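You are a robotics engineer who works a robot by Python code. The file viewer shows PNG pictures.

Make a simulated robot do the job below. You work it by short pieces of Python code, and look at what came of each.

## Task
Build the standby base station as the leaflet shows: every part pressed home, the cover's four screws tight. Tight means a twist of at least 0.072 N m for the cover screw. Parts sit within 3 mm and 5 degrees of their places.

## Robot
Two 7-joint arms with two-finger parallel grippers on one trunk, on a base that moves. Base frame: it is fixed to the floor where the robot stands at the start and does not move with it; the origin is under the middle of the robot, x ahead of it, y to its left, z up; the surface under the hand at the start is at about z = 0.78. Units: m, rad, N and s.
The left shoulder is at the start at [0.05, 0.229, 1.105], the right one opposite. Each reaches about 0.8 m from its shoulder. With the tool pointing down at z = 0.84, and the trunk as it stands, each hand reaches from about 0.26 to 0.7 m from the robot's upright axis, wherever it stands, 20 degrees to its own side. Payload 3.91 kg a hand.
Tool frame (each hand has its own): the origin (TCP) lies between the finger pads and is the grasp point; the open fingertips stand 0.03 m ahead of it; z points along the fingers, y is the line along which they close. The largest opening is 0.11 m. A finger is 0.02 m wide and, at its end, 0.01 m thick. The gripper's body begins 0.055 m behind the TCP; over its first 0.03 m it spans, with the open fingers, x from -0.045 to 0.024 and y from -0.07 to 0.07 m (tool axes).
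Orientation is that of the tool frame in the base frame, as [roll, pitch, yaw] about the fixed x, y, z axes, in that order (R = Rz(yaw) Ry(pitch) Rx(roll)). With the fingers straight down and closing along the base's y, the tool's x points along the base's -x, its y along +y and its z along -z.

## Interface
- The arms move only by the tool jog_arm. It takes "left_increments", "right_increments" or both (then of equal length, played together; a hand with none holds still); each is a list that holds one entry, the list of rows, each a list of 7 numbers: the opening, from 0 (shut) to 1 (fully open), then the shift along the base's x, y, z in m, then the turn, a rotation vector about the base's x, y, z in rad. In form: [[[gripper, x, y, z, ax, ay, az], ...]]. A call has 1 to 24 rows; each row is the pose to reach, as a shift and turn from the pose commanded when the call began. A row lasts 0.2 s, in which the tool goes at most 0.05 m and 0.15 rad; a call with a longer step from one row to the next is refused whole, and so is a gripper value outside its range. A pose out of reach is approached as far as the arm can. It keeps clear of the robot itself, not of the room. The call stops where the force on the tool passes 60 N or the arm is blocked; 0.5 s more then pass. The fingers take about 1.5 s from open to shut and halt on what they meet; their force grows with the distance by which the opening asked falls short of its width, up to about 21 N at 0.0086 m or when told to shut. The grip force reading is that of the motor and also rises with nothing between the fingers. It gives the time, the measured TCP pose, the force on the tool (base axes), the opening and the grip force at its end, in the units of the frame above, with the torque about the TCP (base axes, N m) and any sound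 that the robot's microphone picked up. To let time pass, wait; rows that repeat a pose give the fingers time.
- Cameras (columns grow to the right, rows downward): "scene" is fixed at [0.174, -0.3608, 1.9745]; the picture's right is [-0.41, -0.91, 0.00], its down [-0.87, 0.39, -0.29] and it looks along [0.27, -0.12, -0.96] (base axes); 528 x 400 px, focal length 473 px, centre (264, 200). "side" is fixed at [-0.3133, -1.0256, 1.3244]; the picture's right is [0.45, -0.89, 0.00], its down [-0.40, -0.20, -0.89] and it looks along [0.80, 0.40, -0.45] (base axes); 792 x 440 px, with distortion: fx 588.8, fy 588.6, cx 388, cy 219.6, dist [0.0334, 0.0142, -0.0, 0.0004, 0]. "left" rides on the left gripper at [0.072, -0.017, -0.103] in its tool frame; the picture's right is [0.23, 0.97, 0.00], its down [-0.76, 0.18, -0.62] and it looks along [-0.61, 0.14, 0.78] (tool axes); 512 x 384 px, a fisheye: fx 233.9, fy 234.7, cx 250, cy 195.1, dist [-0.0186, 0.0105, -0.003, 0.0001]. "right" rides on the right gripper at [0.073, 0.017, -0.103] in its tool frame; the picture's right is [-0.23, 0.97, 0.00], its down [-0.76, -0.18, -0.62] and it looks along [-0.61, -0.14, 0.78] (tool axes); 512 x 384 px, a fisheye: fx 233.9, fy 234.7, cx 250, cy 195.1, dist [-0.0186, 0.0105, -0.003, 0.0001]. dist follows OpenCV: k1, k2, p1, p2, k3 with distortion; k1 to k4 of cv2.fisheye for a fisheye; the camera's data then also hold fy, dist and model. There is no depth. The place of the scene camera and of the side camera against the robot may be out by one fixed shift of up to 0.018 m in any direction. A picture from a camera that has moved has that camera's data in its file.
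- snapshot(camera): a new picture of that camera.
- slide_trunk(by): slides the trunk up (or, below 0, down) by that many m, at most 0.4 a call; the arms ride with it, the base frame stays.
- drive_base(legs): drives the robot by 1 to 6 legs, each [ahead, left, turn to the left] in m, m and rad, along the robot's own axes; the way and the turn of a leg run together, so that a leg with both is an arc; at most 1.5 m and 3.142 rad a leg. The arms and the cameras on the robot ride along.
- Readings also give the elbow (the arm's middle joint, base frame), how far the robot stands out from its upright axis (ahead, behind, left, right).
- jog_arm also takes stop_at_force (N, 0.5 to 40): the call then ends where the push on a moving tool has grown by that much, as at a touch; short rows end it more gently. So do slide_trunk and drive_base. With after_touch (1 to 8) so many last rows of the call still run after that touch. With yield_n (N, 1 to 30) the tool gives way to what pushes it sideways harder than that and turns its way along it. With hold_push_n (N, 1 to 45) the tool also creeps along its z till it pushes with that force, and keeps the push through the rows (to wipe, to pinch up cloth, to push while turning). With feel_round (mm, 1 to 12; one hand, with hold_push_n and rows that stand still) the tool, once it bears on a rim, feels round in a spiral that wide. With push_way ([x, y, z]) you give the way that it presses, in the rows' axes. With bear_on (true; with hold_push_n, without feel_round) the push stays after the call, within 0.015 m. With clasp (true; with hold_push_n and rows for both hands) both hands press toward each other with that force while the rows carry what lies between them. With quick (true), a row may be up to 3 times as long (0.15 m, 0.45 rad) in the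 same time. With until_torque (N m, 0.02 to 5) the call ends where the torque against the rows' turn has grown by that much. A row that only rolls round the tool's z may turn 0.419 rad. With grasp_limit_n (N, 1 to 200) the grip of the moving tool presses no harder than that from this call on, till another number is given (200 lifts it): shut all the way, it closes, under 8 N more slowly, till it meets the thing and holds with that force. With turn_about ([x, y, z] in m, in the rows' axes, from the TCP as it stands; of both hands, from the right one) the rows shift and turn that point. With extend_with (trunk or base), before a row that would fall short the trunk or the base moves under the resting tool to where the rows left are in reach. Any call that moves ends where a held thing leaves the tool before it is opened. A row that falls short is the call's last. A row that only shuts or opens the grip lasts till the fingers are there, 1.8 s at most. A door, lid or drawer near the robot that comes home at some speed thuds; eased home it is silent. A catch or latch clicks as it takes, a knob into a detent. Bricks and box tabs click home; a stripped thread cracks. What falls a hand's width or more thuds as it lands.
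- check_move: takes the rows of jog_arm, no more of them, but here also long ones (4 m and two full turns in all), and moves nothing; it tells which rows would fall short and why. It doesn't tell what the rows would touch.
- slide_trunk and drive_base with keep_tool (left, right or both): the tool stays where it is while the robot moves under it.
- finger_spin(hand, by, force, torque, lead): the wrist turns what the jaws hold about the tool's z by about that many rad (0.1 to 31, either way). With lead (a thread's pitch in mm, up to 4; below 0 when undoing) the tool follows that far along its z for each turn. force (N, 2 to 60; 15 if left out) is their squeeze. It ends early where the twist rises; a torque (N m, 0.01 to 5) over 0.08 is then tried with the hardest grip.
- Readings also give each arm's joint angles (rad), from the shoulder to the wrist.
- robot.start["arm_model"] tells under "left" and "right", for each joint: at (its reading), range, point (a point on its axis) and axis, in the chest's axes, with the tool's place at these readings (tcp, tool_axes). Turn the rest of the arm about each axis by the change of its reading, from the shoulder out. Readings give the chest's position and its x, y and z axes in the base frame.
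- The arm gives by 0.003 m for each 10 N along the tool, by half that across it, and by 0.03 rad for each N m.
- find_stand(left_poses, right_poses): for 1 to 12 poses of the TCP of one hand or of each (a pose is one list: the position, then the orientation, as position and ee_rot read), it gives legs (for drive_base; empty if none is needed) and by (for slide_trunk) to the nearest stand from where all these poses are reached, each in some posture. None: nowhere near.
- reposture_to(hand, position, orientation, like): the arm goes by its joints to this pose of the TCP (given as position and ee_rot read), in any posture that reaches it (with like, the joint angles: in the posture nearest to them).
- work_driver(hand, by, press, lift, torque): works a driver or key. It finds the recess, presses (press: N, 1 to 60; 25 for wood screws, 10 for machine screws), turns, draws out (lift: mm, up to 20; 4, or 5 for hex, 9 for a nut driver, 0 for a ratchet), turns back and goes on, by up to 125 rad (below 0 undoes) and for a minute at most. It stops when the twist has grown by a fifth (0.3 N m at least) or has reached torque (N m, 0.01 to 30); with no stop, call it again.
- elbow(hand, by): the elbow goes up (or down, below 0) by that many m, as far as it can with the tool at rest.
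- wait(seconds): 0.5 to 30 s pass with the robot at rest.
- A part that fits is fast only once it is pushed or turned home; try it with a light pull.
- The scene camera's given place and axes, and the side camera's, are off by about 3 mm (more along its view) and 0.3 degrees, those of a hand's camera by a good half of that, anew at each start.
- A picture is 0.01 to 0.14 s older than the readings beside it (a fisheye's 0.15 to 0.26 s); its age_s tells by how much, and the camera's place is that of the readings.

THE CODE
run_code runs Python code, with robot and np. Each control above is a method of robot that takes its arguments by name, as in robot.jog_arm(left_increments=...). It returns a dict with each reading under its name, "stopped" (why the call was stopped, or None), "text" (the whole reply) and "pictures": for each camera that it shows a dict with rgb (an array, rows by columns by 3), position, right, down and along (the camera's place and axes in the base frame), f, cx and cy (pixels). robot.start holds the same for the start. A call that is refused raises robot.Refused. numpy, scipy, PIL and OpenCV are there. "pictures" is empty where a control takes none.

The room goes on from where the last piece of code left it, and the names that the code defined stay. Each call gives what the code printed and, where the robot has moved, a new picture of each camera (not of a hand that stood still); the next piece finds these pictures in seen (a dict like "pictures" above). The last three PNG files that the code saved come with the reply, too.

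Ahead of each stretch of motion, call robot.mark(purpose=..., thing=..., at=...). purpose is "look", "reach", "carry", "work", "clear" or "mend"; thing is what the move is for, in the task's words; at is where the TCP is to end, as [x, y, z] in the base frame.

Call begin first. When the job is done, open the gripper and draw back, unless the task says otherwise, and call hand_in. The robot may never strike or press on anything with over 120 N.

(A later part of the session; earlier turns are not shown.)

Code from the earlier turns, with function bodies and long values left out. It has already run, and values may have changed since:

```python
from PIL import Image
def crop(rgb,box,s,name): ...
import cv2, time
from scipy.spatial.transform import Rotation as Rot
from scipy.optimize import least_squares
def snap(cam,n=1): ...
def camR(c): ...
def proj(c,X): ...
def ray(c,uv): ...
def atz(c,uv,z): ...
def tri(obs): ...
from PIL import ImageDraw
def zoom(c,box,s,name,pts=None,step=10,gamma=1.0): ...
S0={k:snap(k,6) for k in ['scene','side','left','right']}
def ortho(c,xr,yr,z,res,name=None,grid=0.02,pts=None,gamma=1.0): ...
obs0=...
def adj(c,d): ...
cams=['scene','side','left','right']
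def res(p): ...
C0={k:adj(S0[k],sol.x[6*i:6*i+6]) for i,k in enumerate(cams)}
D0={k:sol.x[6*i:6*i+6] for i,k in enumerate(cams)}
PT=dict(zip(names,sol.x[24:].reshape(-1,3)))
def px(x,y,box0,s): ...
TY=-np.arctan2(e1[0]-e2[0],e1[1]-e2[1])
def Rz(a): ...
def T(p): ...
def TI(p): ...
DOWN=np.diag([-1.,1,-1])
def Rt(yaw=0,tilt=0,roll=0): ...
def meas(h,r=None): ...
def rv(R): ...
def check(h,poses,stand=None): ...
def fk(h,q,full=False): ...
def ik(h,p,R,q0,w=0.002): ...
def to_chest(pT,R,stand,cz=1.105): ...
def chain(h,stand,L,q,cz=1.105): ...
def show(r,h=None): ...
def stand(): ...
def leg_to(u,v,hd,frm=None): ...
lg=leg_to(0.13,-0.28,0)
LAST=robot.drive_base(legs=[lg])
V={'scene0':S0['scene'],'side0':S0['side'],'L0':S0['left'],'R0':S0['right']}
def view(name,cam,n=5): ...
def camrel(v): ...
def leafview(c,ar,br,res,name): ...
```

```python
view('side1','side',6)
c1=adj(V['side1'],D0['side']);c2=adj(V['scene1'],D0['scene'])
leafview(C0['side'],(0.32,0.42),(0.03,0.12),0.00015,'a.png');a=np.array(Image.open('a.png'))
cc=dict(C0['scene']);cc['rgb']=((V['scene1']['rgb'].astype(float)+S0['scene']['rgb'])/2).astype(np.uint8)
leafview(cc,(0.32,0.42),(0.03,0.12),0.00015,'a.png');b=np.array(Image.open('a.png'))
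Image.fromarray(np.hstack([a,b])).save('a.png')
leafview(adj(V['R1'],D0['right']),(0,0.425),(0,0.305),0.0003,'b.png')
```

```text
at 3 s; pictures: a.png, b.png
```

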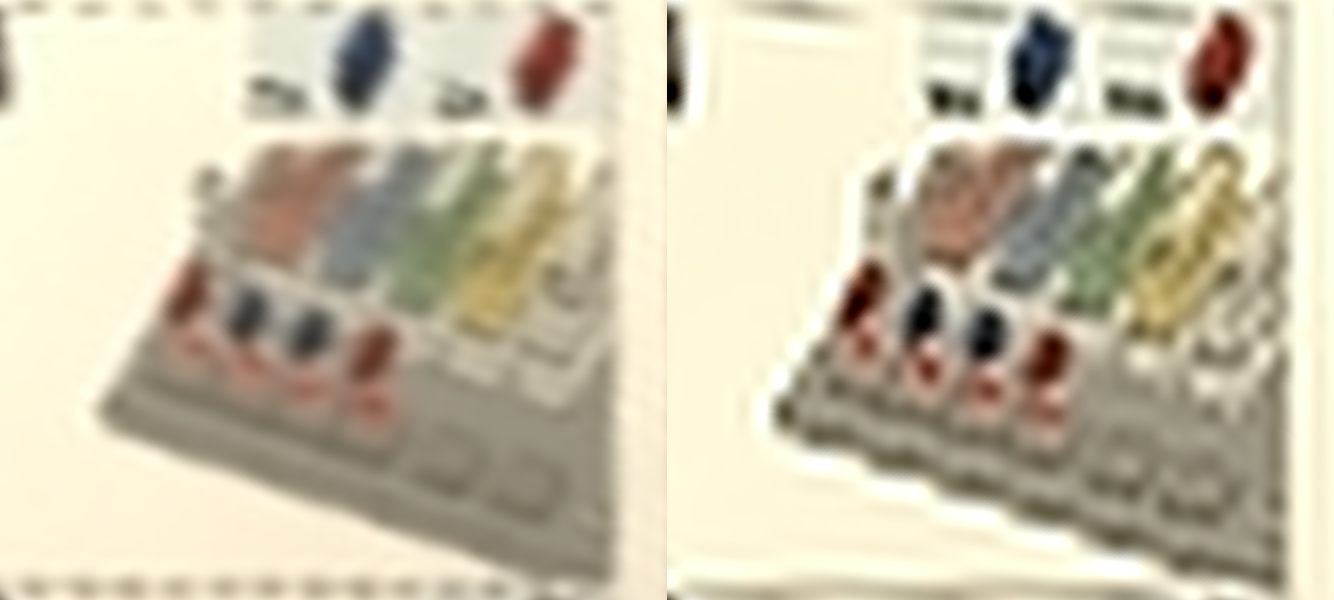

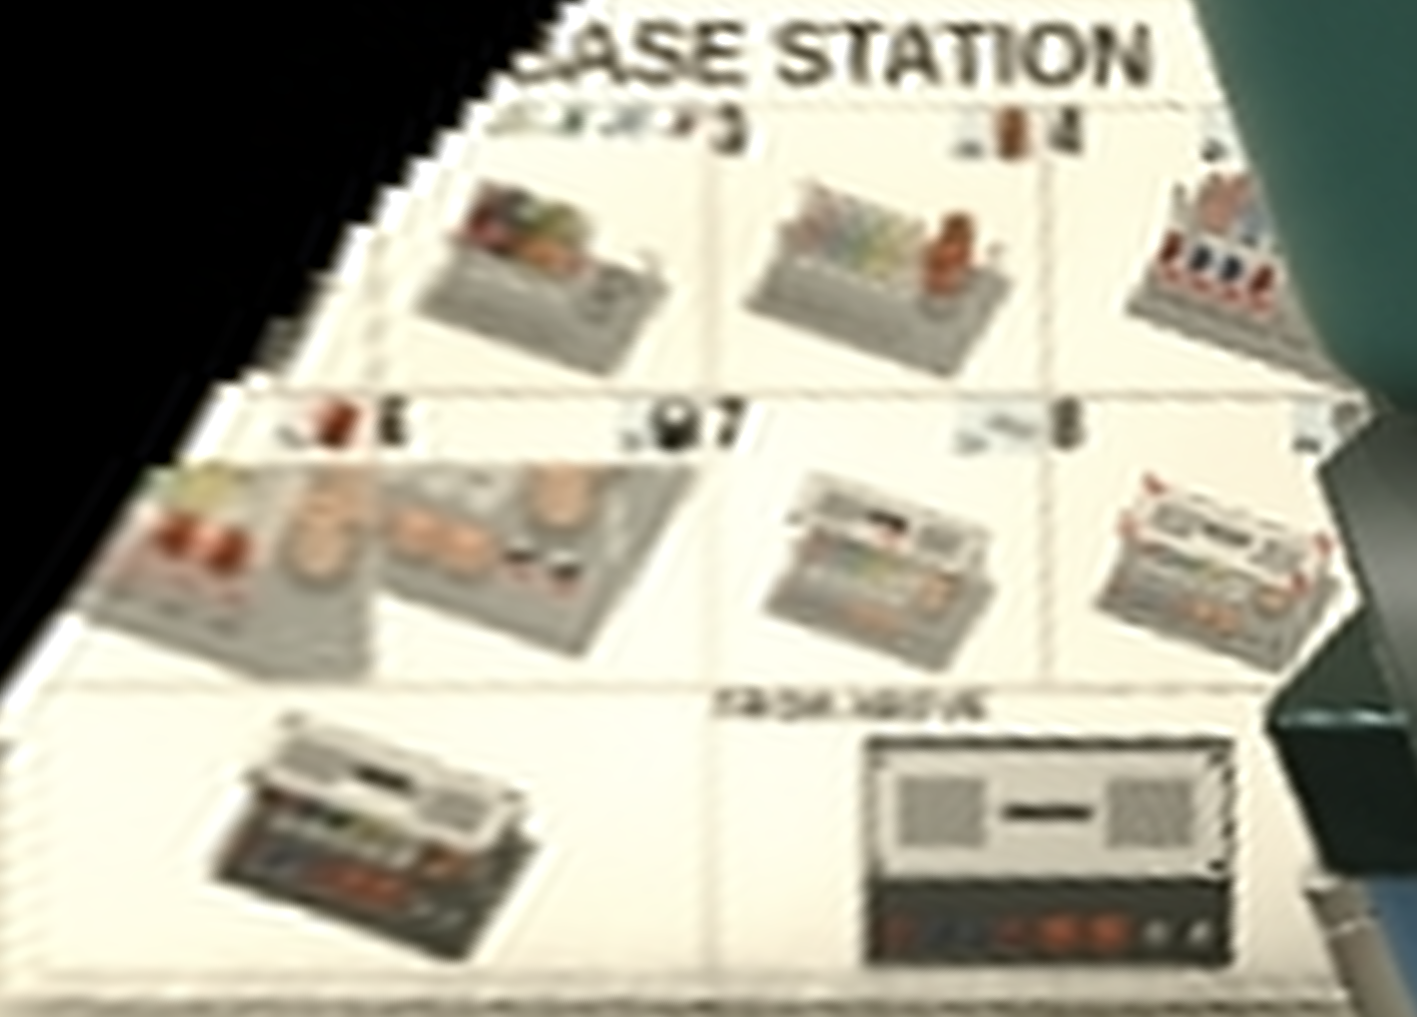

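```python
OBS={}
mp={'scene':'scene0','side':'side0','left':'L0','right':'R0'}
for n,o in obs0.items():
    if n=='shaft2': continue
    OBS[n]={mp[k]:uv for k,uv in o.items()}
def add(vn,box0,s,d):
    for n,(x,y) in d.items(): OBS.setdefault(n,{})[vn]=px(x,y,box0,s)
add('L1',(130,30),5,dict(Lwhite=(506,389),Lyellow=(639,407),Lgreen=(770,428),Lblue=(894,454),Lred=(1011,481),FL=(1206,676),fl2=(157,192),fl1=(296,197),
 F1f=(1134,331),F1b=(1121,378),F2f=(1026,305),F2b=(1016,343),F3f=(910,274),F3b=(901,312),F4f=(787,240),F4b=(775,292),R1f=(622,209),R1l=(643,251),R1r=(588,245),R2f=(453,189),R2l=(476,228),R2r=(420,225),
 sWfr=(440,464),sWfl=(543,473),sWbr=(415,764),sWbl=(497,771),sRfr=(995,556),sRfl=(1082,571)))
add('R0',(20,60),4,dict(F1f=(1269,196),F1b=(1262,237),F2f=(1177,192),F2b=(1174,223),F3f=(1083,184),F3b=(1081,215),F4f=(985,174),F4b=(982,216),R1f=(858,174),R1l=(881,203),R1r=(836,202),R2f=(733,177),R2l=(755,204),R2r=(714,206),fl2=(524,202),fl1=(623,193),
 sWfr=(754,380),sWfl=(832,380),sWbr=(774,584),sWbl=(833,584),sRfr=(1171,391),sRfl=(1243,393)))
add('scene1',(170,140),7,dict(F1f=(246,782),F1b=(239,735),F2f=(351,756),F2b=(346,720),F3f=(459,738),F3b=(453,701),F4f=(567,725),F4b=(559,678),R1f=(699,700),R1l=(672,670),R1r=(715,663),fl1=(961,639),fl2=(1081,617),BL=(94,231),FL=(130,519),BR=(1054,75),FR=(1117,355),Lred=(280,604),Lblue=(396,584),Lgreen=(512,565),Lyellow=(625,545)))
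add('side0',(110,110),4,dict(fl1=(862,637),fl2=(938,675),sWfr=(884,456),sWfl=(836,438),sWbr=(1044,380),sRfl=(598,340)))
add('R1',(180,30),5,dict(FR=(1205,597),Lwhite=(1314,401),fl2=(1100,297),fl1=(1194,285),trayFL=(840,62),trayFR=(60,212),trayBR=(203,639),trayBL=(875,514),knob2=(296,368),knob1=(436,371),covH1=(728,737),covH2=(479,779)))
MOUNT={k:np.zeros(6) for k in cams};VN={}
def corr(v,m=None,n=None):
    "apply mount correction m (camera frame) and per-view noise n (world)"
    if m is None: m=MOUNT[v['cam']]
    R=camR(v);c=dict(v);c['position']=v['position']+R@m[:3];R=R@Rot.from_rotvec(m[3:6]).as_matrix()
    if n is not None: c['position']=c['position']+n[:3];R=Rot.from_rotvec(n[3:6]).as_matrix()@R
    c['right'],c['down'],c['along']=R.T
    return c
def CV(name): return corr(V[name],None,VN.get(name))
from scipy.sparse import lil_matrix
def BA(verbose=True,sp=0.0005,sr=0.001):
    names=[n for n in OBS if len({(k if V[k]['cam'] in('left','right') else V[k]['cam']) for k in OBS[n]})>=2]
    vs=sorted({k for n in names for k in OBS[n]});hv=[k for k in vs if V[k]['cam'] in ('left','right')]
    X0=np.array([tri([(CV(k),uv) for k,uv in OBS[n].items()])[0] for n in names])
    idx={k:[i for i,n in enumerate(names) if k in OBS[n]] for k in vs}
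    UV={k:np.array([OBS[names[i]][k] for i in idx[k]]) for k in vs}
    o=24+6*len(hv)
    def f(p,out=False):
        X=p[o:].reshape(-1,3);r=[];E={}
        for k in vs:
            i=cams.index(V[k]['cam']);n=p[24+6*hv.index(k):][:6] if k in hv else None
            e=proj(corr(V[k],p[6*i:6*i+6],n),X[idx[k]])-UV[k];E[k]=e
            e=e.ravel()/0.3;r.append(np.sign(e)*np.sqrt(2*4*(np.sqrt(1+e*e/4)-1)))
        for i in range(4):
            a,b=(0.012,0.005) if i<2 else (0.0017,0.003)
            r+=[p[6*i:6*i+3]/a,p[6*i+3:6*i+6]/b]
        n=p[24:o].reshape(-1,6);r+=[n[:,:3].ravel()/sp,n[:,3:].ravel()/sr]
        return E if out else np.concatenate(r)
    p0=np.r_[np.concatenate([MOUNT[k] for k in cams]),np.concatenate([VN.get(k,np.zeros(6)) for k in hv]),X0.ravel()]
    s=least_squares(f,p0,x_scale=0.001,max_nfev=15)
    for i,k in enumerate(cams): MOUNT[k]=s.x[6*i:6*i+6].copy()
    for i,k in enumerate(hv): VN[k]=s.x[24+6*i:30+6*i].copy()
    PT.update(dict(zip(names,s.x[o:].reshape(-1,3))))
    E=f(s.x,True)
    if verbose:
        for k in cams: print(k,np.round(MOUNT[k]*1000,2))
        for k in vs:
            print(k,'rms %.2f'%np.sqrt(np.mean(E[k]**2)),np.round(VN[k]*1000,2) if k in VN else '',[(names[i],np.round(e,1).tolist()) for i,e in zip(idx[k],E[k]) if np.abs(e).max()>0.7])
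BA()
for n in OBS: print(n,np.round(T(PT[n]),4))
```

```text
scene [ 5.2   8.36  4.68 -0.55 -2.51  6.4 ]
side [-0.67 12.59 -3.34 -1.69  2.72 -1.82]
left [ 1.1   1.12  0.61  0.79  1.55 -2.11]
right [-1.12 -0.57 -0.6  -0.72  0.54  0.57]
L0 rms 0.12 [-0.15 -0.01  0.04  0.17  0.23 -0.29] []
L1 rms 0.18 [ 0.26  0.04 -0.02 -0.24 -0.08  0.58] [('sRfl', [-0.7, 0.4])]
R0 rms 0.22 [ 0.07 -0.07 -0.13  0.18 -0.29 -0.46] [('sWfl', [-0.8, -0.1])]
R1 rms 0.19 [-0.16  0.05  0.14 -0.05  0.22  0.45] []
scene0 rms 0.18  []
scene1 rms 0.16  []
side0 rms 0.21  []
FL [ 0.581  -0.1434  0.8981]
BL [ 0.6852 -0.1366  0.8978]
FR [ 0.6035 -0.4798  0.8981]
BR [ 0.7065 -0.4727  0.8988]
Lred [ 0.5712 -0.182   0.8044]
Lblue [ 0.5738 -0.2243  0.8046]
Lgreen [ 0.5765 -0.2664  0.8044]
Lyellow [ 0.5795 -0.3083  0.8043]
Lwhite [ 0.5822 -0.3505  0.8048]
gSq [ 0.4948 -0.0478  0.8749]
rSq [0.495  0.0073 0.8752]
ySq [0.4952 0.0609 0.8758]
wSq [0.495  0.1146 0.8757]
bSq [0.4954 0.1681 0.8757]
rackFR [ 0.462  -0.0793  0.7796]
rackFL [0.4622 0.2009 0.7796]
trayFL [ 0.4513 -0.552   0.7804]
trayBL [ 0.621  -0.552   0.7819]
trayBR [ 0.6197 -0.8125  0.7824]
trayFR [ 0.4513 -0.8119  0.7807]
knob1 [ 0.5326 -0.7055  0.7996]
knob2 [ 0.5211 -0.7488  0.8005]
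covH1 [ 0.709  -0.6178  0.7832]
covH2 [ 0.707  -0.7223  0.7835]
fl2 [ 0.5342 -0.4685  0.8085]
fl1 [ 0.5312 -0.4243  0.8083]
F1f [ 0.5059 -0.1658  0.8158]
F1b [ 0.5223 -0.1656  0.819 ]
F2f [ 0.5108 -0.2039  0.8155]
F2b [ 0.5234 -0.2033  0.8174]
F3f [ 0.5131 -0.2421  0.8158]
F3b [ 0.5254 -0.2414  0.8175]
F4f [ 0.5138 -0.2803  0.8149]
F4b [ 0.5301 -0.2798  0.818 ]
R1f [ 0.5164 -0.3286  0.8195]
R1l [ 0.5278 -0.3197  0.8186]
R1r [ 0.5291 -0.336   0.8185]
R2f [ 0.5201 -0.3767  0.8194]
R2l [ 0.5302 -0.3678  0.8213]
R2r [ 0.5323 -0.3841  0.8196]
sWfr [ 0.5952 -0.364   0.8464]
sWfl [ 0.593  -0.3341  0.8456]
sWbr [ 0.7007 -0.3565  0.8461]
sWbl [ 0.697  -0.3293  0.8471]
sRfr [ 0.5814 -0.2002  0.8528]
sRfl [ 0.5825 -0.1659  0.8436]
at 3 s; pictures: none, as the robot has not moved
```

```python
class Fr:
    def __init__(s,o,yaw): s.o=np.array([o[0],o[1],0.]);s.yaw=yaw;s.R=Rz(yaw)
    def w(s,p): return s.o+s.R@np.array(p,float)
    def l(s,p): return s.R.T@(np.array(p,float)-s.o)
FT=Fr((0,0),TY)
a=PT['FL']+PT['BL']-PT['FR']-PT['BR']+2*(PT['Lred']-PT['Lwhite']);BY=np.arctan2(a[1],a[0])-np.pi/2
FB=Fr((PT['FL']+PT['BL']+PT['FR']+PT['BR'])/4,BY);print(np.degrees(BY-TY),T(FB.o))
for n in OBS:
    if abs(FB.l(PT[n])[1])<0.19: print(n,np.round(FB.l(PT[n]),4))
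def orth(c,F,xr,yr,z,res,gamma=1.0):
    xs=np.arange(xr[1],xr[0]+1e-9,-res); ys=np.arange(yr[1],yr[0]+1e-9,-res)
    Yg,Xg=np.meshgrid(ys,xs)
    W=F.o+np.stack([Xg.ravel(),Yg.ravel(),np.full(Xg.size,z)],1)@F.R.T
    uv=proj(c,W).astype(np.float32);rgb=c['rgb']
    if gamma!=1: rgb=(255*(rgb/255.)**gamma).astype(np.uint8)
    return cv2.remap(rgb,uv[:,0].reshape(Xg.shape),uv[:,1].reshape(Xg.shape),cv2.INTER_CUBIC)
def oview(cs,F,xr,yr,z,res,name,grid=0.01,pts=(),rects=(),circs=(),gamma=1.0,axis=0):
    out=[]
    for c in cs:
        if isinstance(c,str): c=CV(c)
        im=Image.fromarray(orth(c,F,xr,yr,z,res,gamma));d=ImageDraw.Draw(im)
        U=lambda y:(yr[1]-y)/res;Vv=lambda x:(xr[1]-x)/res
        for x in np.arange(np.ceil(xr[0]/grid)*grid,xr[1],grid):
            v=Vv(x); d.line([0,v,8,v],fill=(255,0,255)); d.text((10,v-5),'%.0f'%(x*1000),fill=(255,0,255))
        for y in np.arange(np.ceil(yr[0]/grid)*grid,yr[1],grid):
            u=U(y); d.line([u,0,u,8],fill=(255,0,255)); d.text((u-10,10),'%.0f'%(y*1000),fill=(255,0,255))
        for p in pts:
            u,v=U(p[1]),Vv(p[0]);d.line([u-4,v,u+4,v],fill=(0,255,255));d.line([u,v-4,u,v+4],fill=(0,255,255))
        for x,y,lx,ly in rects: d.rectangle([U(y+ly/2),Vv(x+lx/2),U(y-ly/2),Vv(x-lx/2)],outline=(0,255,255))
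        for x,y,r in circs: d.ellipse([U(y+r),Vv(x+r),U(y-r),Vv(x-r)],outline=(0,255,255))
        out.append(np.array(im))
    Image.fromarray(np.concatenate(out,axis)).save(name)
oview(['L1','R0'],FB,(-0.075,0.075),(-0.18,0.18),0.846,0.0003,'a.png',gamma=0.7)
oview(['L0','scene0'],FT,(0.465,0.60),(-0.08,0.2),0.8755,0.00025,'b.png')
```

```text
3.7410561929309702 [ 0.64403 -0.30812  0.     ]
FL [-0.0522  0.1685  0.8981]
BL [0.0522 0.1685 0.8978]
FR [-0.0516 -0.1687  0.8981]
BR [ 0.0516 -0.1683  0.8988]
Lred [-0.0645  0.1306  0.8044]
Lblue [-0.0646  0.0882  0.8046]
Lgreen [-0.0647  0.046   0.8044]
Lyellow [-0.0644  0.004   0.8043]
Lwhite [-0.0644 -0.0382  0.8048]
fl2 [-0.1201 -0.1528  0.8085]
fl1 [-0.1202 -0.1086  0.8083]
F1f [-0.1286  0.151   0.8158]
F1b [-0.1122  0.1501  0.819 ]
F2f [-0.1261  0.1127  0.8155]
F2b [-0.1136  0.1125  0.8174]
F3f [-0.1263  0.0744  0.8158]
F3b [-0.114   0.0743  0.8175]
F4f [-0.1281  0.0362  0.8149]
F4b [-0.1119  0.0357  0.818 ]
R1f [-0.1287 -0.0121  0.8195]
R1l [-0.1167 -0.0039  0.8186]
R1r [-0.1165 -0.0203  0.8185]
R2f [-0.1281 -0.0603  0.8194]
R2l [-0.1175 -0.0521  0.8213]
R2r [-0.1164 -0.0685  0.8196]
sWfr [-0.0523 -0.0526  0.8464]
sWfl [-0.0526 -0.0226  0.8456]
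sWbr [ 0.0534 -0.052   0.8461]
sWbl [ 0.0515 -0.0245  0.8471]
sRfr [-0.0555  0.1118  0.8528]
sRfl [-0.0522  0.1459  0.8436]
at 3 s; pictures: a.png, b.png
```

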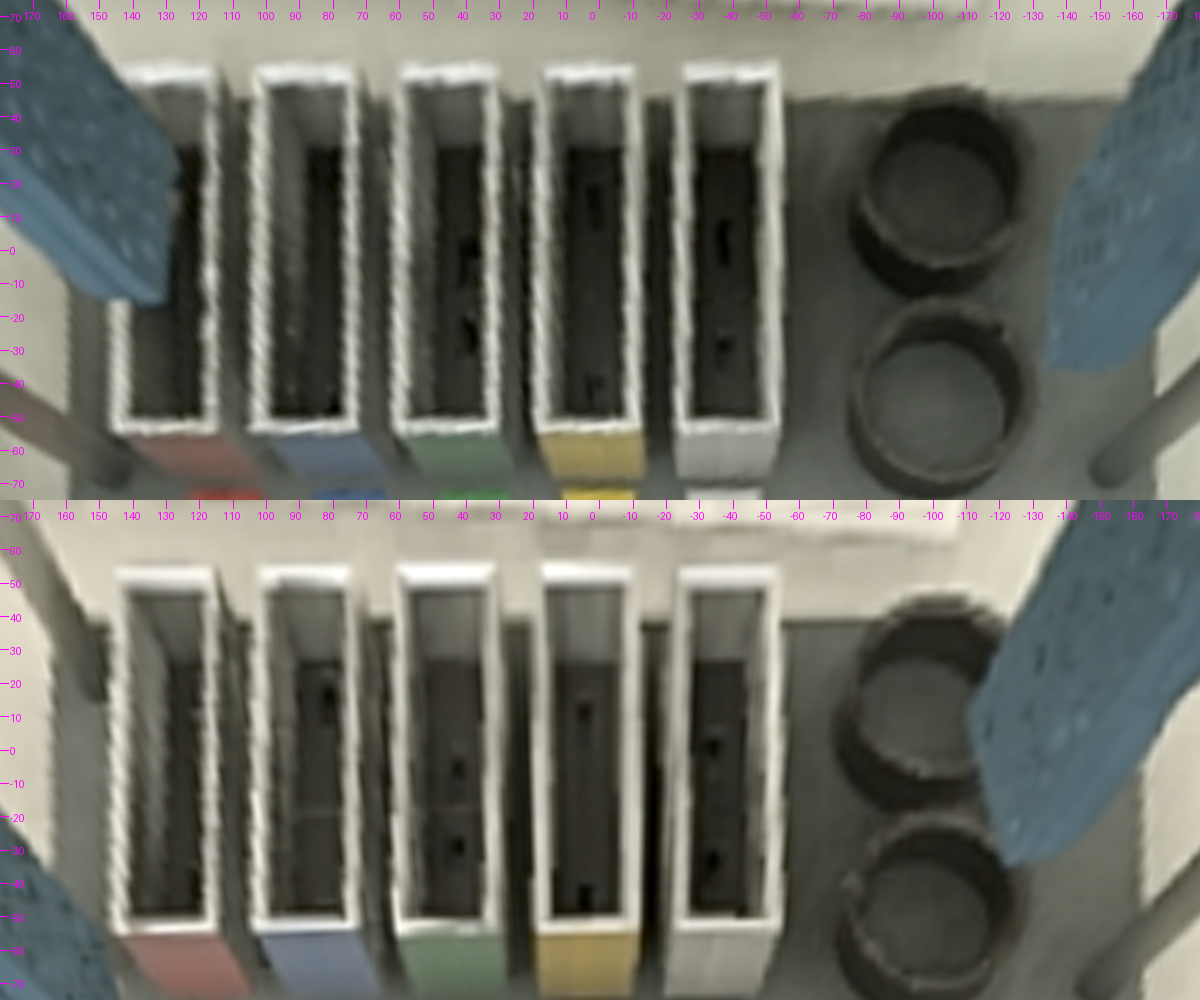

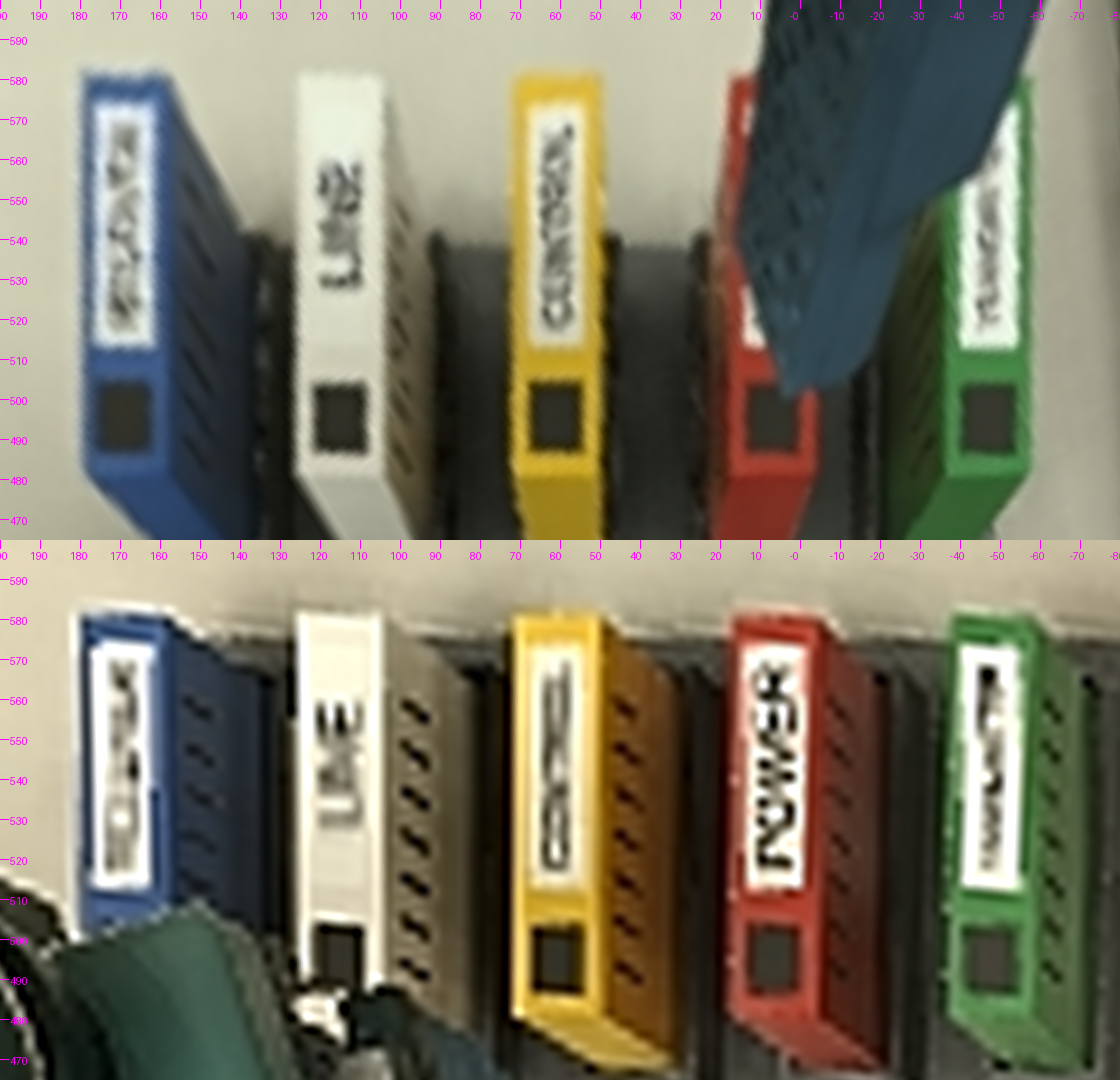

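```python
p,R=meas('right');c=CV('side1')
pts=[proj(c,p+R@np.array([x,y,z]))[0] for x in(-0.01,0.01) for y in (-0.055,-0.065,0.055,0.065) for z in (0.03,0,-0.055)]
zoom(c,(390,60,560,245),6,'a.png',pts=pts,gamma=0.7)
c=CV('L1');p,R=meas('left')
pts=[proj(c,p+R@np.array([x,y,z]))[0] for x in(-0.01,0.01) for y in (-0.055,0.055) for z in (0.03,0.02,0.01,0,-0.02,-0.04)]+[proj(c,p+R@np.array([0.01,y,z]))[0] for y in (-0.065,0.065) for z in (0.03,0.02,0.01,0,-0.02,-0.04)]
zoom(c,(60,110,420,270),3.8,'b.png',pts=pts,gamma=0.7,step=20)
```

```text
at 3 s; pictures: a.png, b.png
```

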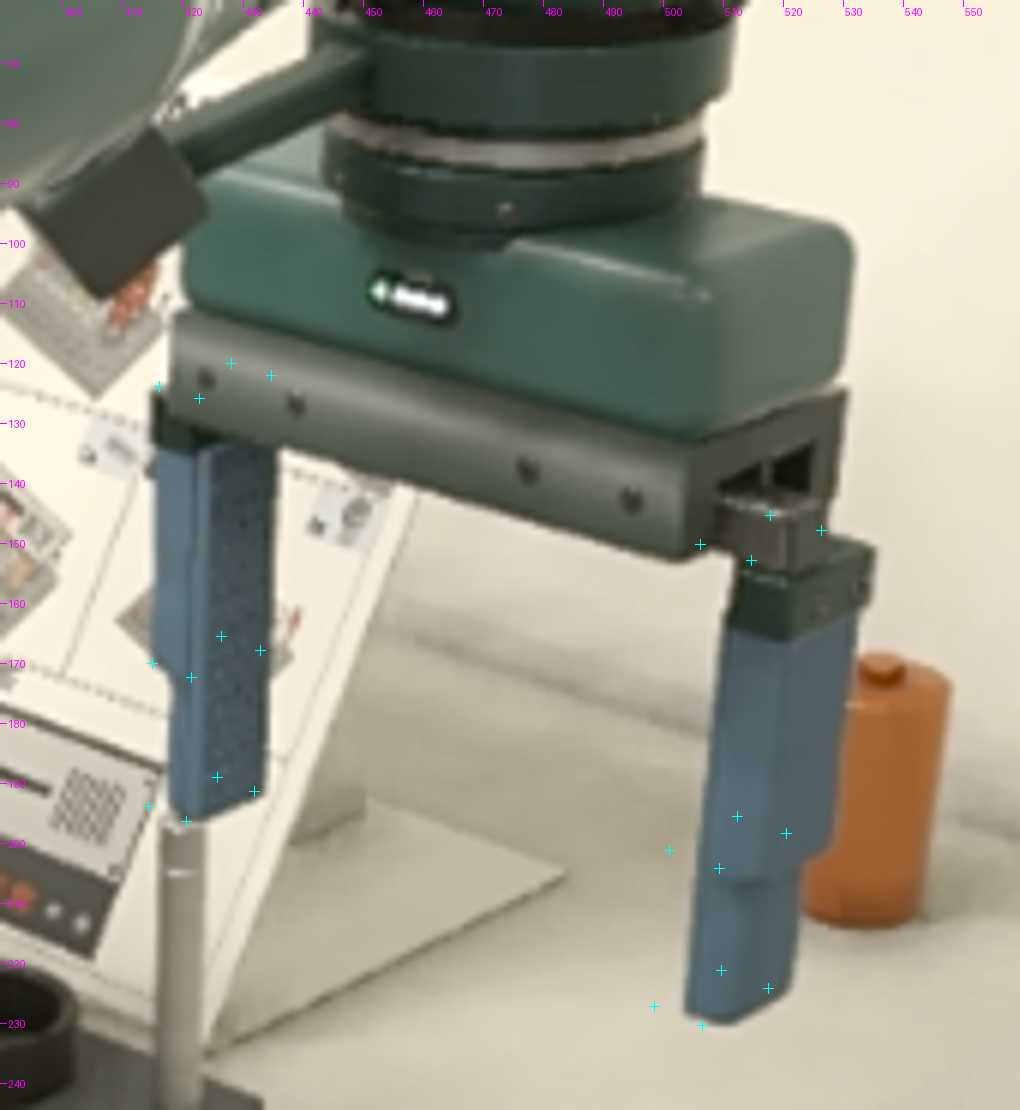

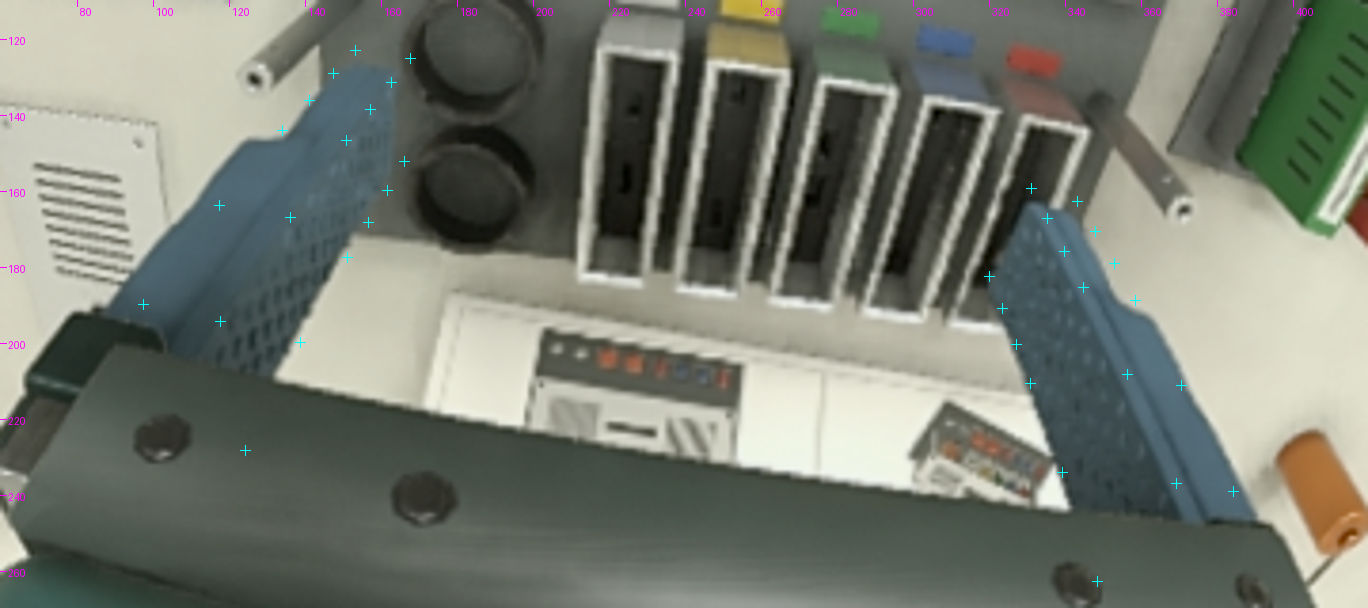

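```python
def blob(rgb,uv,r,dark=True,ch=None,it=4,frac=0.5):
    g=rgb.astype(float).mean(2) if ch is None else ch(rgb.astype(float))
    g=cv2.resize(g,None,fx=4,fy=4,interpolation=cv2.INTER_CUBIC);u,v=(uv[0]+.5)*4-.5,(uv[1]+.5)*4-.5;r*=4
    for i in range(it):
        x0,y0=int(max(u-r-2,0)),int(max(v-r-2,0));w=g[y0:int(v+r+3),x0:int(u+r+3)];yy,xx=np.mgrid[y0:y0+w.shape[0],x0:x0+w.shape[1]]
        d=np.hypot(xx-u,yy-v);s=-w if dark else w
        bg=np.median(s[(d>r*0.8)&(d<=r)]);pk=np.percentile(s[d<r*0.6],90)
        m=np.clip((s-bg)/(pk-bg+1e-6)-frac+0.15,0,0.3)*(d<r)
        u,v=(m*xx).sum()/m.sum(),(m*yy).sum()/m.sum()
    return np.array([(u+.5)/4-.5,(v+.5)/4-.5])
GS={'left':[(102.1,224.8),(170.8,240.3),(343.2,263),(389,265.5)],'right':[(113,266),(158,263.5),(320.8,243),(388,227.5)]}
ims=[]
for h,vs in [('left',['L0','L1']),('right',['R0','R1'])]:
    rgb=np.mean([V[k]['rgb'] for k in vs],0)
    row=[]
    for i,uv in enumerate(GS[h]):
        b=(int(uv[0])-14,int(uv[1])-14,int(uv[0])+14,int(uv[1])+14)
        row.append(np.array(zoom({'rgb':rgb.astype(np.uint8)},b,12,'a.png',pts=[uv],step=5,gamma=0.5)))
    ims.append(np.hstack(row))
Image.fromarray(np.vstack(ims)).save('a.png')
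for k in ['L0','L1','R0','R1']:
    v=V[k];h=v['cam'];print(k,v['read'][h+'_joint angles'],v['read']['chest position'],v['read']['robot x, y, heading'],v['read']['chest axes'])
```

```text
L0 [1.81, 0.093, -1.41, 1.473, -1.347, 1.772, -1.719] [-0.0009, -0.0003, 1.1043] [0.0011, 0.0013, 0.001] [[1.0, 0.0, 0.0], [0.0, 1.0, 0.0], [0.0, 0.0, 1.0]]
L1 [1.81, 0.093, -1.41, 1.473, -1.347, 1.772, -1.719] [0.0343, -0.3034, 1.1051] [0.0322, -0.3048, -0.319] [[0.9483, -0.3174, 0.0], [0.3174, 0.9483, 0.0002], [0.0, -0.0002, 1.0]]
R0 [-0.08, 1.965, 0.244, 1.796, 1.99, -1.627, 0.302] [-0.0009, -0.0003, 1.1043] [0.0011, 0.0013, 0.001] [[1.0, 0.0, 0.0], [0.0, 1.0, 0.0], [0.0, 0.0, 1.0]]
R1 [-0.08, 1.965, 0.244, 1.796, 1.99, -1.627, 0.302] [0.0343, -0.3034, 1.1051] [0.0322, -0.3048, -0.319] [[0.9483, -0.3174, 0.0], [0.3174, 0.9483, 0.0002], [0.0, -0.0002, 1.0]]
at 3 s; pictures: a.png
```

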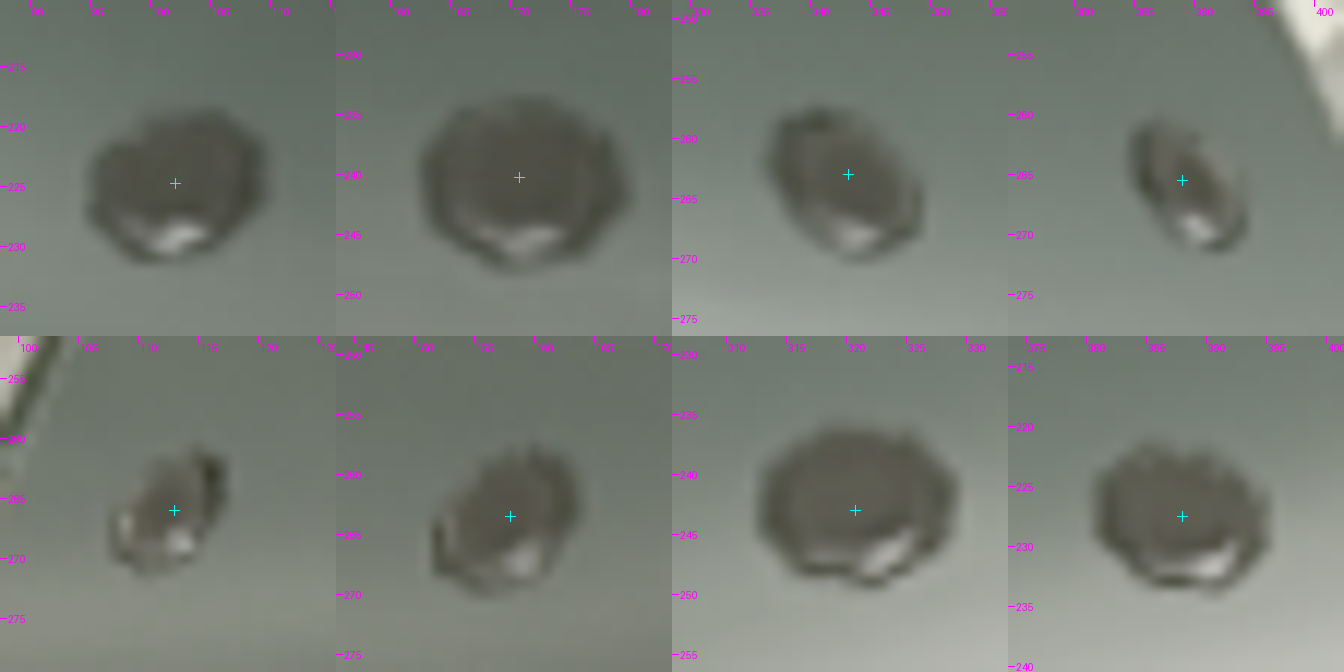

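```python
GS={'left':np.array([(102.3,224.9),(171.2,240.8),(343.0,263.7),(389.6,265.9)]),'right':np.array([(112.5,266.0),(157.7,263.8),(321.1,242.6),(388.0,227.3)])}
NOM={}
for h,s in [('left',1),('right',-1)]:
    al=np.array([-0.6074,s*0.1420,0.7816]);al/=np.linalg.norm(al);ri=np.array([s*0.1420,0.6074,0]);ri/=np.linalg.norm(ri)
    NOM[h]=(np.array([0.0725,-s*0.017,-0.103]),np.array([ri,np.cross(al,ri),al]).T)
def toolprior(v):
    if 'tool' in v: return v['tool']
    h=v['cam'];p1,R1=meas(h,v['read']);Rc=camR(v);u,s,vt=np.linalg.svd(Rc);R2=u@vt@NOM[h][1].T
    R=Rot.from_rotvec(0.5*rv(R2@R1.T)).as_matrix()@R1;p2=v['position']-R@NOM[h][0]
    v['tool']=((p1+p2)/2,R);v['tooldiff']=(p2-p1,rv(R2@R1.T));return v['tool']
def camat(v,p,R,m):
    h=v['cam'];c=dict(v);c['position']=p+R@(NOM[h][0]+m[:3]);Rc=R@Rot.from_rotvec(m[3:6]).as_matrix()@NOM[h][1]
    c['right'],c['down'],c['along']=Rc.T;return c
def toolof(v,n=None):
    p,R=toolprior(v)
    if n is not None: p=p+n[:3];R=Rot.from_rotvec(n[3:6]).as_matrix()@R
    return p,R
def corr(v,m=None,n=None):
    if m is None: m=MOUNT[v['cam']]
    if v['cam'] in NOM: return camat(v,*toolof(v,n),m)
    R=camR(v);c=dict(v);c['position']=v['position']+R@m[:3];R=R@Rot.from_rotvec(m[3:6]).as_matrix()
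    c['right'],c['down'],c['along']=R.T;return c
def TOOL(name): return toolof(V[name],VN.get(name))
def toolcam(h,m=None,v=None): return camat(v or V['L0' if h=='left' else 'R0'],np.zeros(3),np.eye(3),MOUNT[h] if m is None else m)
GP=np.array([0.022,-0.066,0.055,0.03]);EXTRA=[]
def BA(verbose=True,sp=0.0004,sr=0.0008,only=None):
    global GP
    names=[n for n in OBS if len({(k if V[k]['cam'] in('left','right') else V[k]['cam']) for k in OBS[n]})>=2]
    vs=sorted({k for n in names for k in OBS[n]});hv=[k for k in vs if V[k]['cam'] in ('left','right')]
    X0=np.array([tri([(CV(k),uv) for k,uv in OBS[n].items()])[0] for n in names])
    idx={k:[i for i,n in enumerate(names) if k in OBS[n]] for k in vs}
    UV={k:np.array([OBS[names[i]][k] for i in idx[k]]) for k in vs}
    o=28+6*len(hv)
    def f(p,out=False):
        X=p[o:].reshape(-1,3);r=[];E={}
        for k in vs:
            i=cams.index(V[k]['cam']);n=p[28+6*hv.index(k):][:6] if k in hv else None
            e=proj(corr(V[k],p[6*i:6*i+6],n),X[idx[k]])-UV[k];E[k]=e
            e=e.ravel()/0.3;r.append(np.sign(e)*np.sqrt(2*4*(np.sqrt(1+e*e/4)-1)))
        x,z,y1,y2=p[24:28];G=np.array([[x,-y1,z],[x,-y2,z],[x,y2,z],[x,y1,z]])
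        for i,h in [(2,'left'),(3,'right')]:
            e=proj(toolcam(h,p[6*i:6*i+6]),G)-GS[h];E[h]=e;r.append(e.ravel()/0.4)
        for fn in EXTRA: r.append(fn(p[12:18],p[18:24]))
        for i in range(4):
            a,b=(0.012,0.005) if i<2 else (0.0013,0.0025)
            r+=[p[6*i:6*i+3]/a,p[6*i+3:6*i+6]/b]
        n=p[28:o].reshape(-1,6);r+=[n[:,:3].ravel()/sp,n[:,3:].ravel()/sr]
        return E if out else np.concatenate(r)
    p0=np.r_[np.concatenate([MOUNT[k] for k in cams]),GP,np.concatenate([VN.get(k,np.zeros(6)) for k in hv]),X0.ravel()]
    s=least_squares(f,p0,x_scale=0.001,max_nfev=10)
    for i,k in enumerate(cams): MOUNT[k]=s.x[6*i:6*i+6].copy()
    GP=s.x[24:28].copy()
    for i,k in enumerate(hv): VN[k]=s.x[28+6*i:34+6*i].copy()
    PT.update(dict(zip(names,s.x[o:].reshape(-1,3))))
    E=f(s.x,True);cov=np.sqrt(np.diag(np.linalg.inv(s.jac.T@s.jac)))
    if verbose:
        for i,k in enumerate(cams): print(k,np.round(MOUNT[k]*1000,2),'+-',np.round(cov[6*i:6*i+6]*1000,2))
        print('gripper screws',GP,np.round(E['left'].ravel(),1),np.round(E['right'].ravel(),1))
        for k in vs:
            print(k,'rms %.2f'%np.sqrt(np.mean(E[k]**2)),np.round(VN[k]*1000,2) if k in VN else '',[(names[i],np.round(e,1).tolist()) for i,e in zip(idx[k],E[k]) if np.abs(e).max()>0.7])
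MOUNT['left']=np.zeros(6);MOUNT['right']=np.zeros(6);VN={}
BA()
for k in ['L0','L1','R0','R1']: print(k,V[k]['tooldiff'],TOOL(k)[0])
for n in ['FL','BL','FR','BR','Lred','Lwhite','wSq','gSq','rackFR','trayFL','trayBR']: print(n,np.round(T(PT[n]),4))
```

```text
scene [ 4.21  8.74  5.45 -0.75 -2.57  6.8 ] +- [2.99 3.66 1.67 3.12 2.47 1.08]
side [-2.2  12.17 -1.95 -2.11  2.98 -1.59] +- [1.69 2.52 1.71 2.46 1.54 1.6 ]
left [-1.25  1.87  0.74 -0.78  1.25 -1.05] +- [0.9  0.42 0.92 1.26 1.86 1.17]
right [ 1.21 -0.27 -0.95 -0.23 -0.66 -0.67] +- [0.92 0.45 0.92 1.16 1.67 1.07]
gripper screws [ 0.02346 -0.06518  0.04479  0.02457] [ 0.1 -0.   0.  -0.1 -0.1  0.  -0.   0.1] [ 0.   0.  -0.1  0.  -0.1 -0.2  0.2  0.2]
L0 rms 0.12 [-0.26 -0.02 -0.01  0.05  0.27 -0.23] []
L1 rms 0.18 [ 0.2   0.01  0.3  -0.15 -0.08  0.37] []
R0 rms 0.22 [ 0.35 -0.03 -0.27  0.12 -0.41 -0.19] [('knob1', [-0.4, 0.7]), ('sWfl', [-0.8, -0.1])]
R1 rms 0.19 [-0.28  0.05 -0.   -0.01  0.35  0.3 ] []
scene0 rms 0.18  []
scene1 rms 0.16  []
side0 rms 0.21  []
L0 (array([-0.00006, -0.00117, -0.00107]), array([ 0.00198,  0.00129, -0.00156])) [ 0.41411 -0.04841  1.05586]
L1 (array([ 0.00027, -0.00048,  0.00062]), array([-0.00091, -0.00019, -0.00348])) [ 0.41184 -0.48143  1.05641]
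R0 (array([ 0.00009, -0.001  ,  0.0021 ]), array([-0.00094,  0.00007,  0.00292])) [ 0.3708  -0.44233  1.06238]
R1 (array([-0.00075, -0.00246,  0.00181]), array([ 0.00088, -0.00068,  0.00207])) [ 0.24665 -0.84099  1.06191]
FL [ 0.5807 -0.1424  0.8977]
BL [ 0.6848 -0.1356  0.8974]
FR [ 0.603  -0.4786  0.8979]
BR [ 0.7059 -0.4715  0.8986]
Lred [ 0.5708 -0.1809  0.8042]
Lwhite [ 0.5818 -0.3493  0.8046]
wSq [0.4948 0.1156 0.8753]
gSq [ 0.4946 -0.0468  0.8745]
rackFR [ 0.4618 -0.0782  0.7794]
trayFL [ 0.4508 -0.5507  0.7804]
trayBR [ 0.619  -0.8109  0.7823]
at 3 s; pictures: none, as the robot has not moved
```

```python
CMD={'left':list(TOOL('L1')),'right':list(TOOL('R1'))};GRIP={'left':0.11,'right':0.11}
from scipy.spatial.transform import Slerp
def path(h,wps,vmax=0.045,wmax=0.13,rad=0.04,acc=0.02,vend=None,gspan=(0,1)):
    "wps: (p,R,width); returns absolute rows (p,R,w) on a rounded, eased path"
    Ps=[CMD[h][0]];Rs=[CMD[h][1]];Ws=[GRIP[h]]
    for w in wps:
        Ps.append(np.array(w[0],float));Rs.append(Rs[-1] if len(w)<2 or w[1] is None else w[1]);Ws.append(Ws[-1] if len(w)<3 or w[2] is None else w[2])
    Ps=np.array(Ps);n=len(Ps)-1;sl=Slerp(np.arange(n+1),Rot.from_matrix(np.array(Rs)))
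    ts=np.linspace(0,n,200*n+1);X=np.stack([np.interp(ts,np.arange(n+1),Ps[:,i]) for i in range(3)],1)
    L=np.linalg.norm(np.diff(Ps,axis=0),axis=1)
    for k in range(1,n):
        r=rad[k-1] if hasattr(rad,'__len__') else rad
        if min(L[k-1],L[k])<1e-5 or r<=0: continue
        r=min(r,0.5*L[k-1],0.5*L[k]);a=r/L[k-1];b=r/L[k]
        A=Ps[k]+(Ps[k-1]-Ps[k])*a;B=Ps[k]+(Ps[k+1]-Ps[k])*b
        m=(ts>=k-a)&(ts<=k+b);s=np.where(ts[m]<k,0.5*(ts[m]-k+a)/a,0.5+0.5*(ts[m]-k)/b)[:,None]
        X[m]=(1-s)**2*A+2*s*(1-s)*Ps[k]+s**2*B
    RR=sl(ts);da=(RR[1:]*RR[:-1].inv()).magnitude()
    ds=np.maximum(np.linalg.norm(np.diff(X,axis=0),axis=1),da*vmax/wmax)+1e-9;S=np.r_[0,np.cumsum(ds)]
    v=np.minimum(vmax,np.minimum(np.sqrt(2*acc*(S+2e-4)),np.sqrt(2*(vend or acc)*(S[-1]-S+2e-4))))
    tt=np.r_[0,np.cumsum(ds/(0.5*(v[1:]+v[:-1])))];N=max(1,int(np.ceil(tt[-1])))
    tq=np.interp(np.arange(1,N+1)*tt[-1]/N,tt,ts)
    return [(np.array([np.interp(t,ts,X[:,i]) for i in range(3)]),sl(min(t,n)).as_matrix(),float(np.interp(t,np.arange(n+1),Ws))) for t in tq]
def inc(h,rows): return [[float(np.clip(w/0.11,0,1)),*map(float,p-CMD[h][0]),*map(float,rv(R@CMD[h][1].T))] for p,R,w in rows]
LOG=[]
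def play(rowsby,chk=True,quiet=False,**kw):
    global LAST
    N=max(len(r) for r in rowsby.values());rowsby={h:r+[r[-1]]*(N-len(r)) for h,r in rowsby.items()}
    for i in range(0,N,24):
        a={h+'_increments':[inc(h,r[i:i+24])] for h,r in rowsby.items()}
        if chk:
            t=robot.check_move(**a)['text']
            if 'short' in t: print('CHECK:',t);return None
        LAST=robot.jog_arm(**a,**kw)
        for h,r in rowsby.items():
            p,R,w=r[min(i+23,N-1)];GRIP[h]=w
            pm,Rm=meas(h)
            if LAST['stopped'] or any(k in kw for k in('hold_push_n','yield_n')): CMD[h]=[pm,Rm]
            else:
                CMD[h]=[p,R];LOG.append((h,pm-p,rv(Rm@R.T)))
                if not quiet: print('  read-cmd',h,np.round(T(pm-p)*1000,1),np.round(T(rv(Rm@R.T))*1000,1))
        if LAST['stopped']: break
    if not quiet: show(LAST,list(rowsby)[0] if len(rowsby)==1 else None)
    return LAST
def go(h,wps,pk=None,**kw): return play({h:path(h,wps,**(pk or {}))},**kw)
def mark(purpose,thing,at): robot.mark(purpose=purpose,thing=thing,at=[round(float(x),4) for x in at])
CARDV=dict(blue=0.1694,white=0.1155,yellow=0.0616,red=0.0077,green=-0.0463)
p=TI((0.5313,CARDV['white'],0.93))
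mark('reach','the white card',TI((0.5313,CARDV['white'],0.883)))
go('left',[(TI((0.533,0.09,0.975)),Rt(),0.05),(p,Rt(),0.042)])
view('L2','left');print(toolprior(V['L2']),V['L2']['tooldiff'])
oview(['L2'],FT,(0.465,0.60),(0.03,0.2),0.875,0.00015,'a.png',rects=[(0.5313,v,0.1,0.022) for v in CARDV.values()])
```

```text
read-cmd left [-0.6  0.8  0.3] [ 1.6 -2.  -3.7]
t 6.7 stopped: None
  left T [0.5307 0.1163 0.9303] roll,-tilt,yaw [ 0.09 -0.11 -0.21] F [ 0.1 -0.4  0. ] tq [-0.01, -0.04, 0.0] w 0.0422 g 0.1 q [ 1.49  1.37 -1.44  1.9  -1.57  1.63 -2.61]
   | left joints allow a turn about the tool's z of: [0.349, -5.585]
(array([ 0.54091, -0.05441,  0.93058]), array([[-0.9494 ,  0.31407,  0.00237],
       [ 0.31407,  0.9494 ,  0.00108],
       [-0.00191,  0.00177, -1.     ]])) (array([ 0.00061, -0.00022,  0.00057]), array([0.00039, 0.00006, 0.00022]))
at 7 s; pictures: scene, left, side, a.png
```

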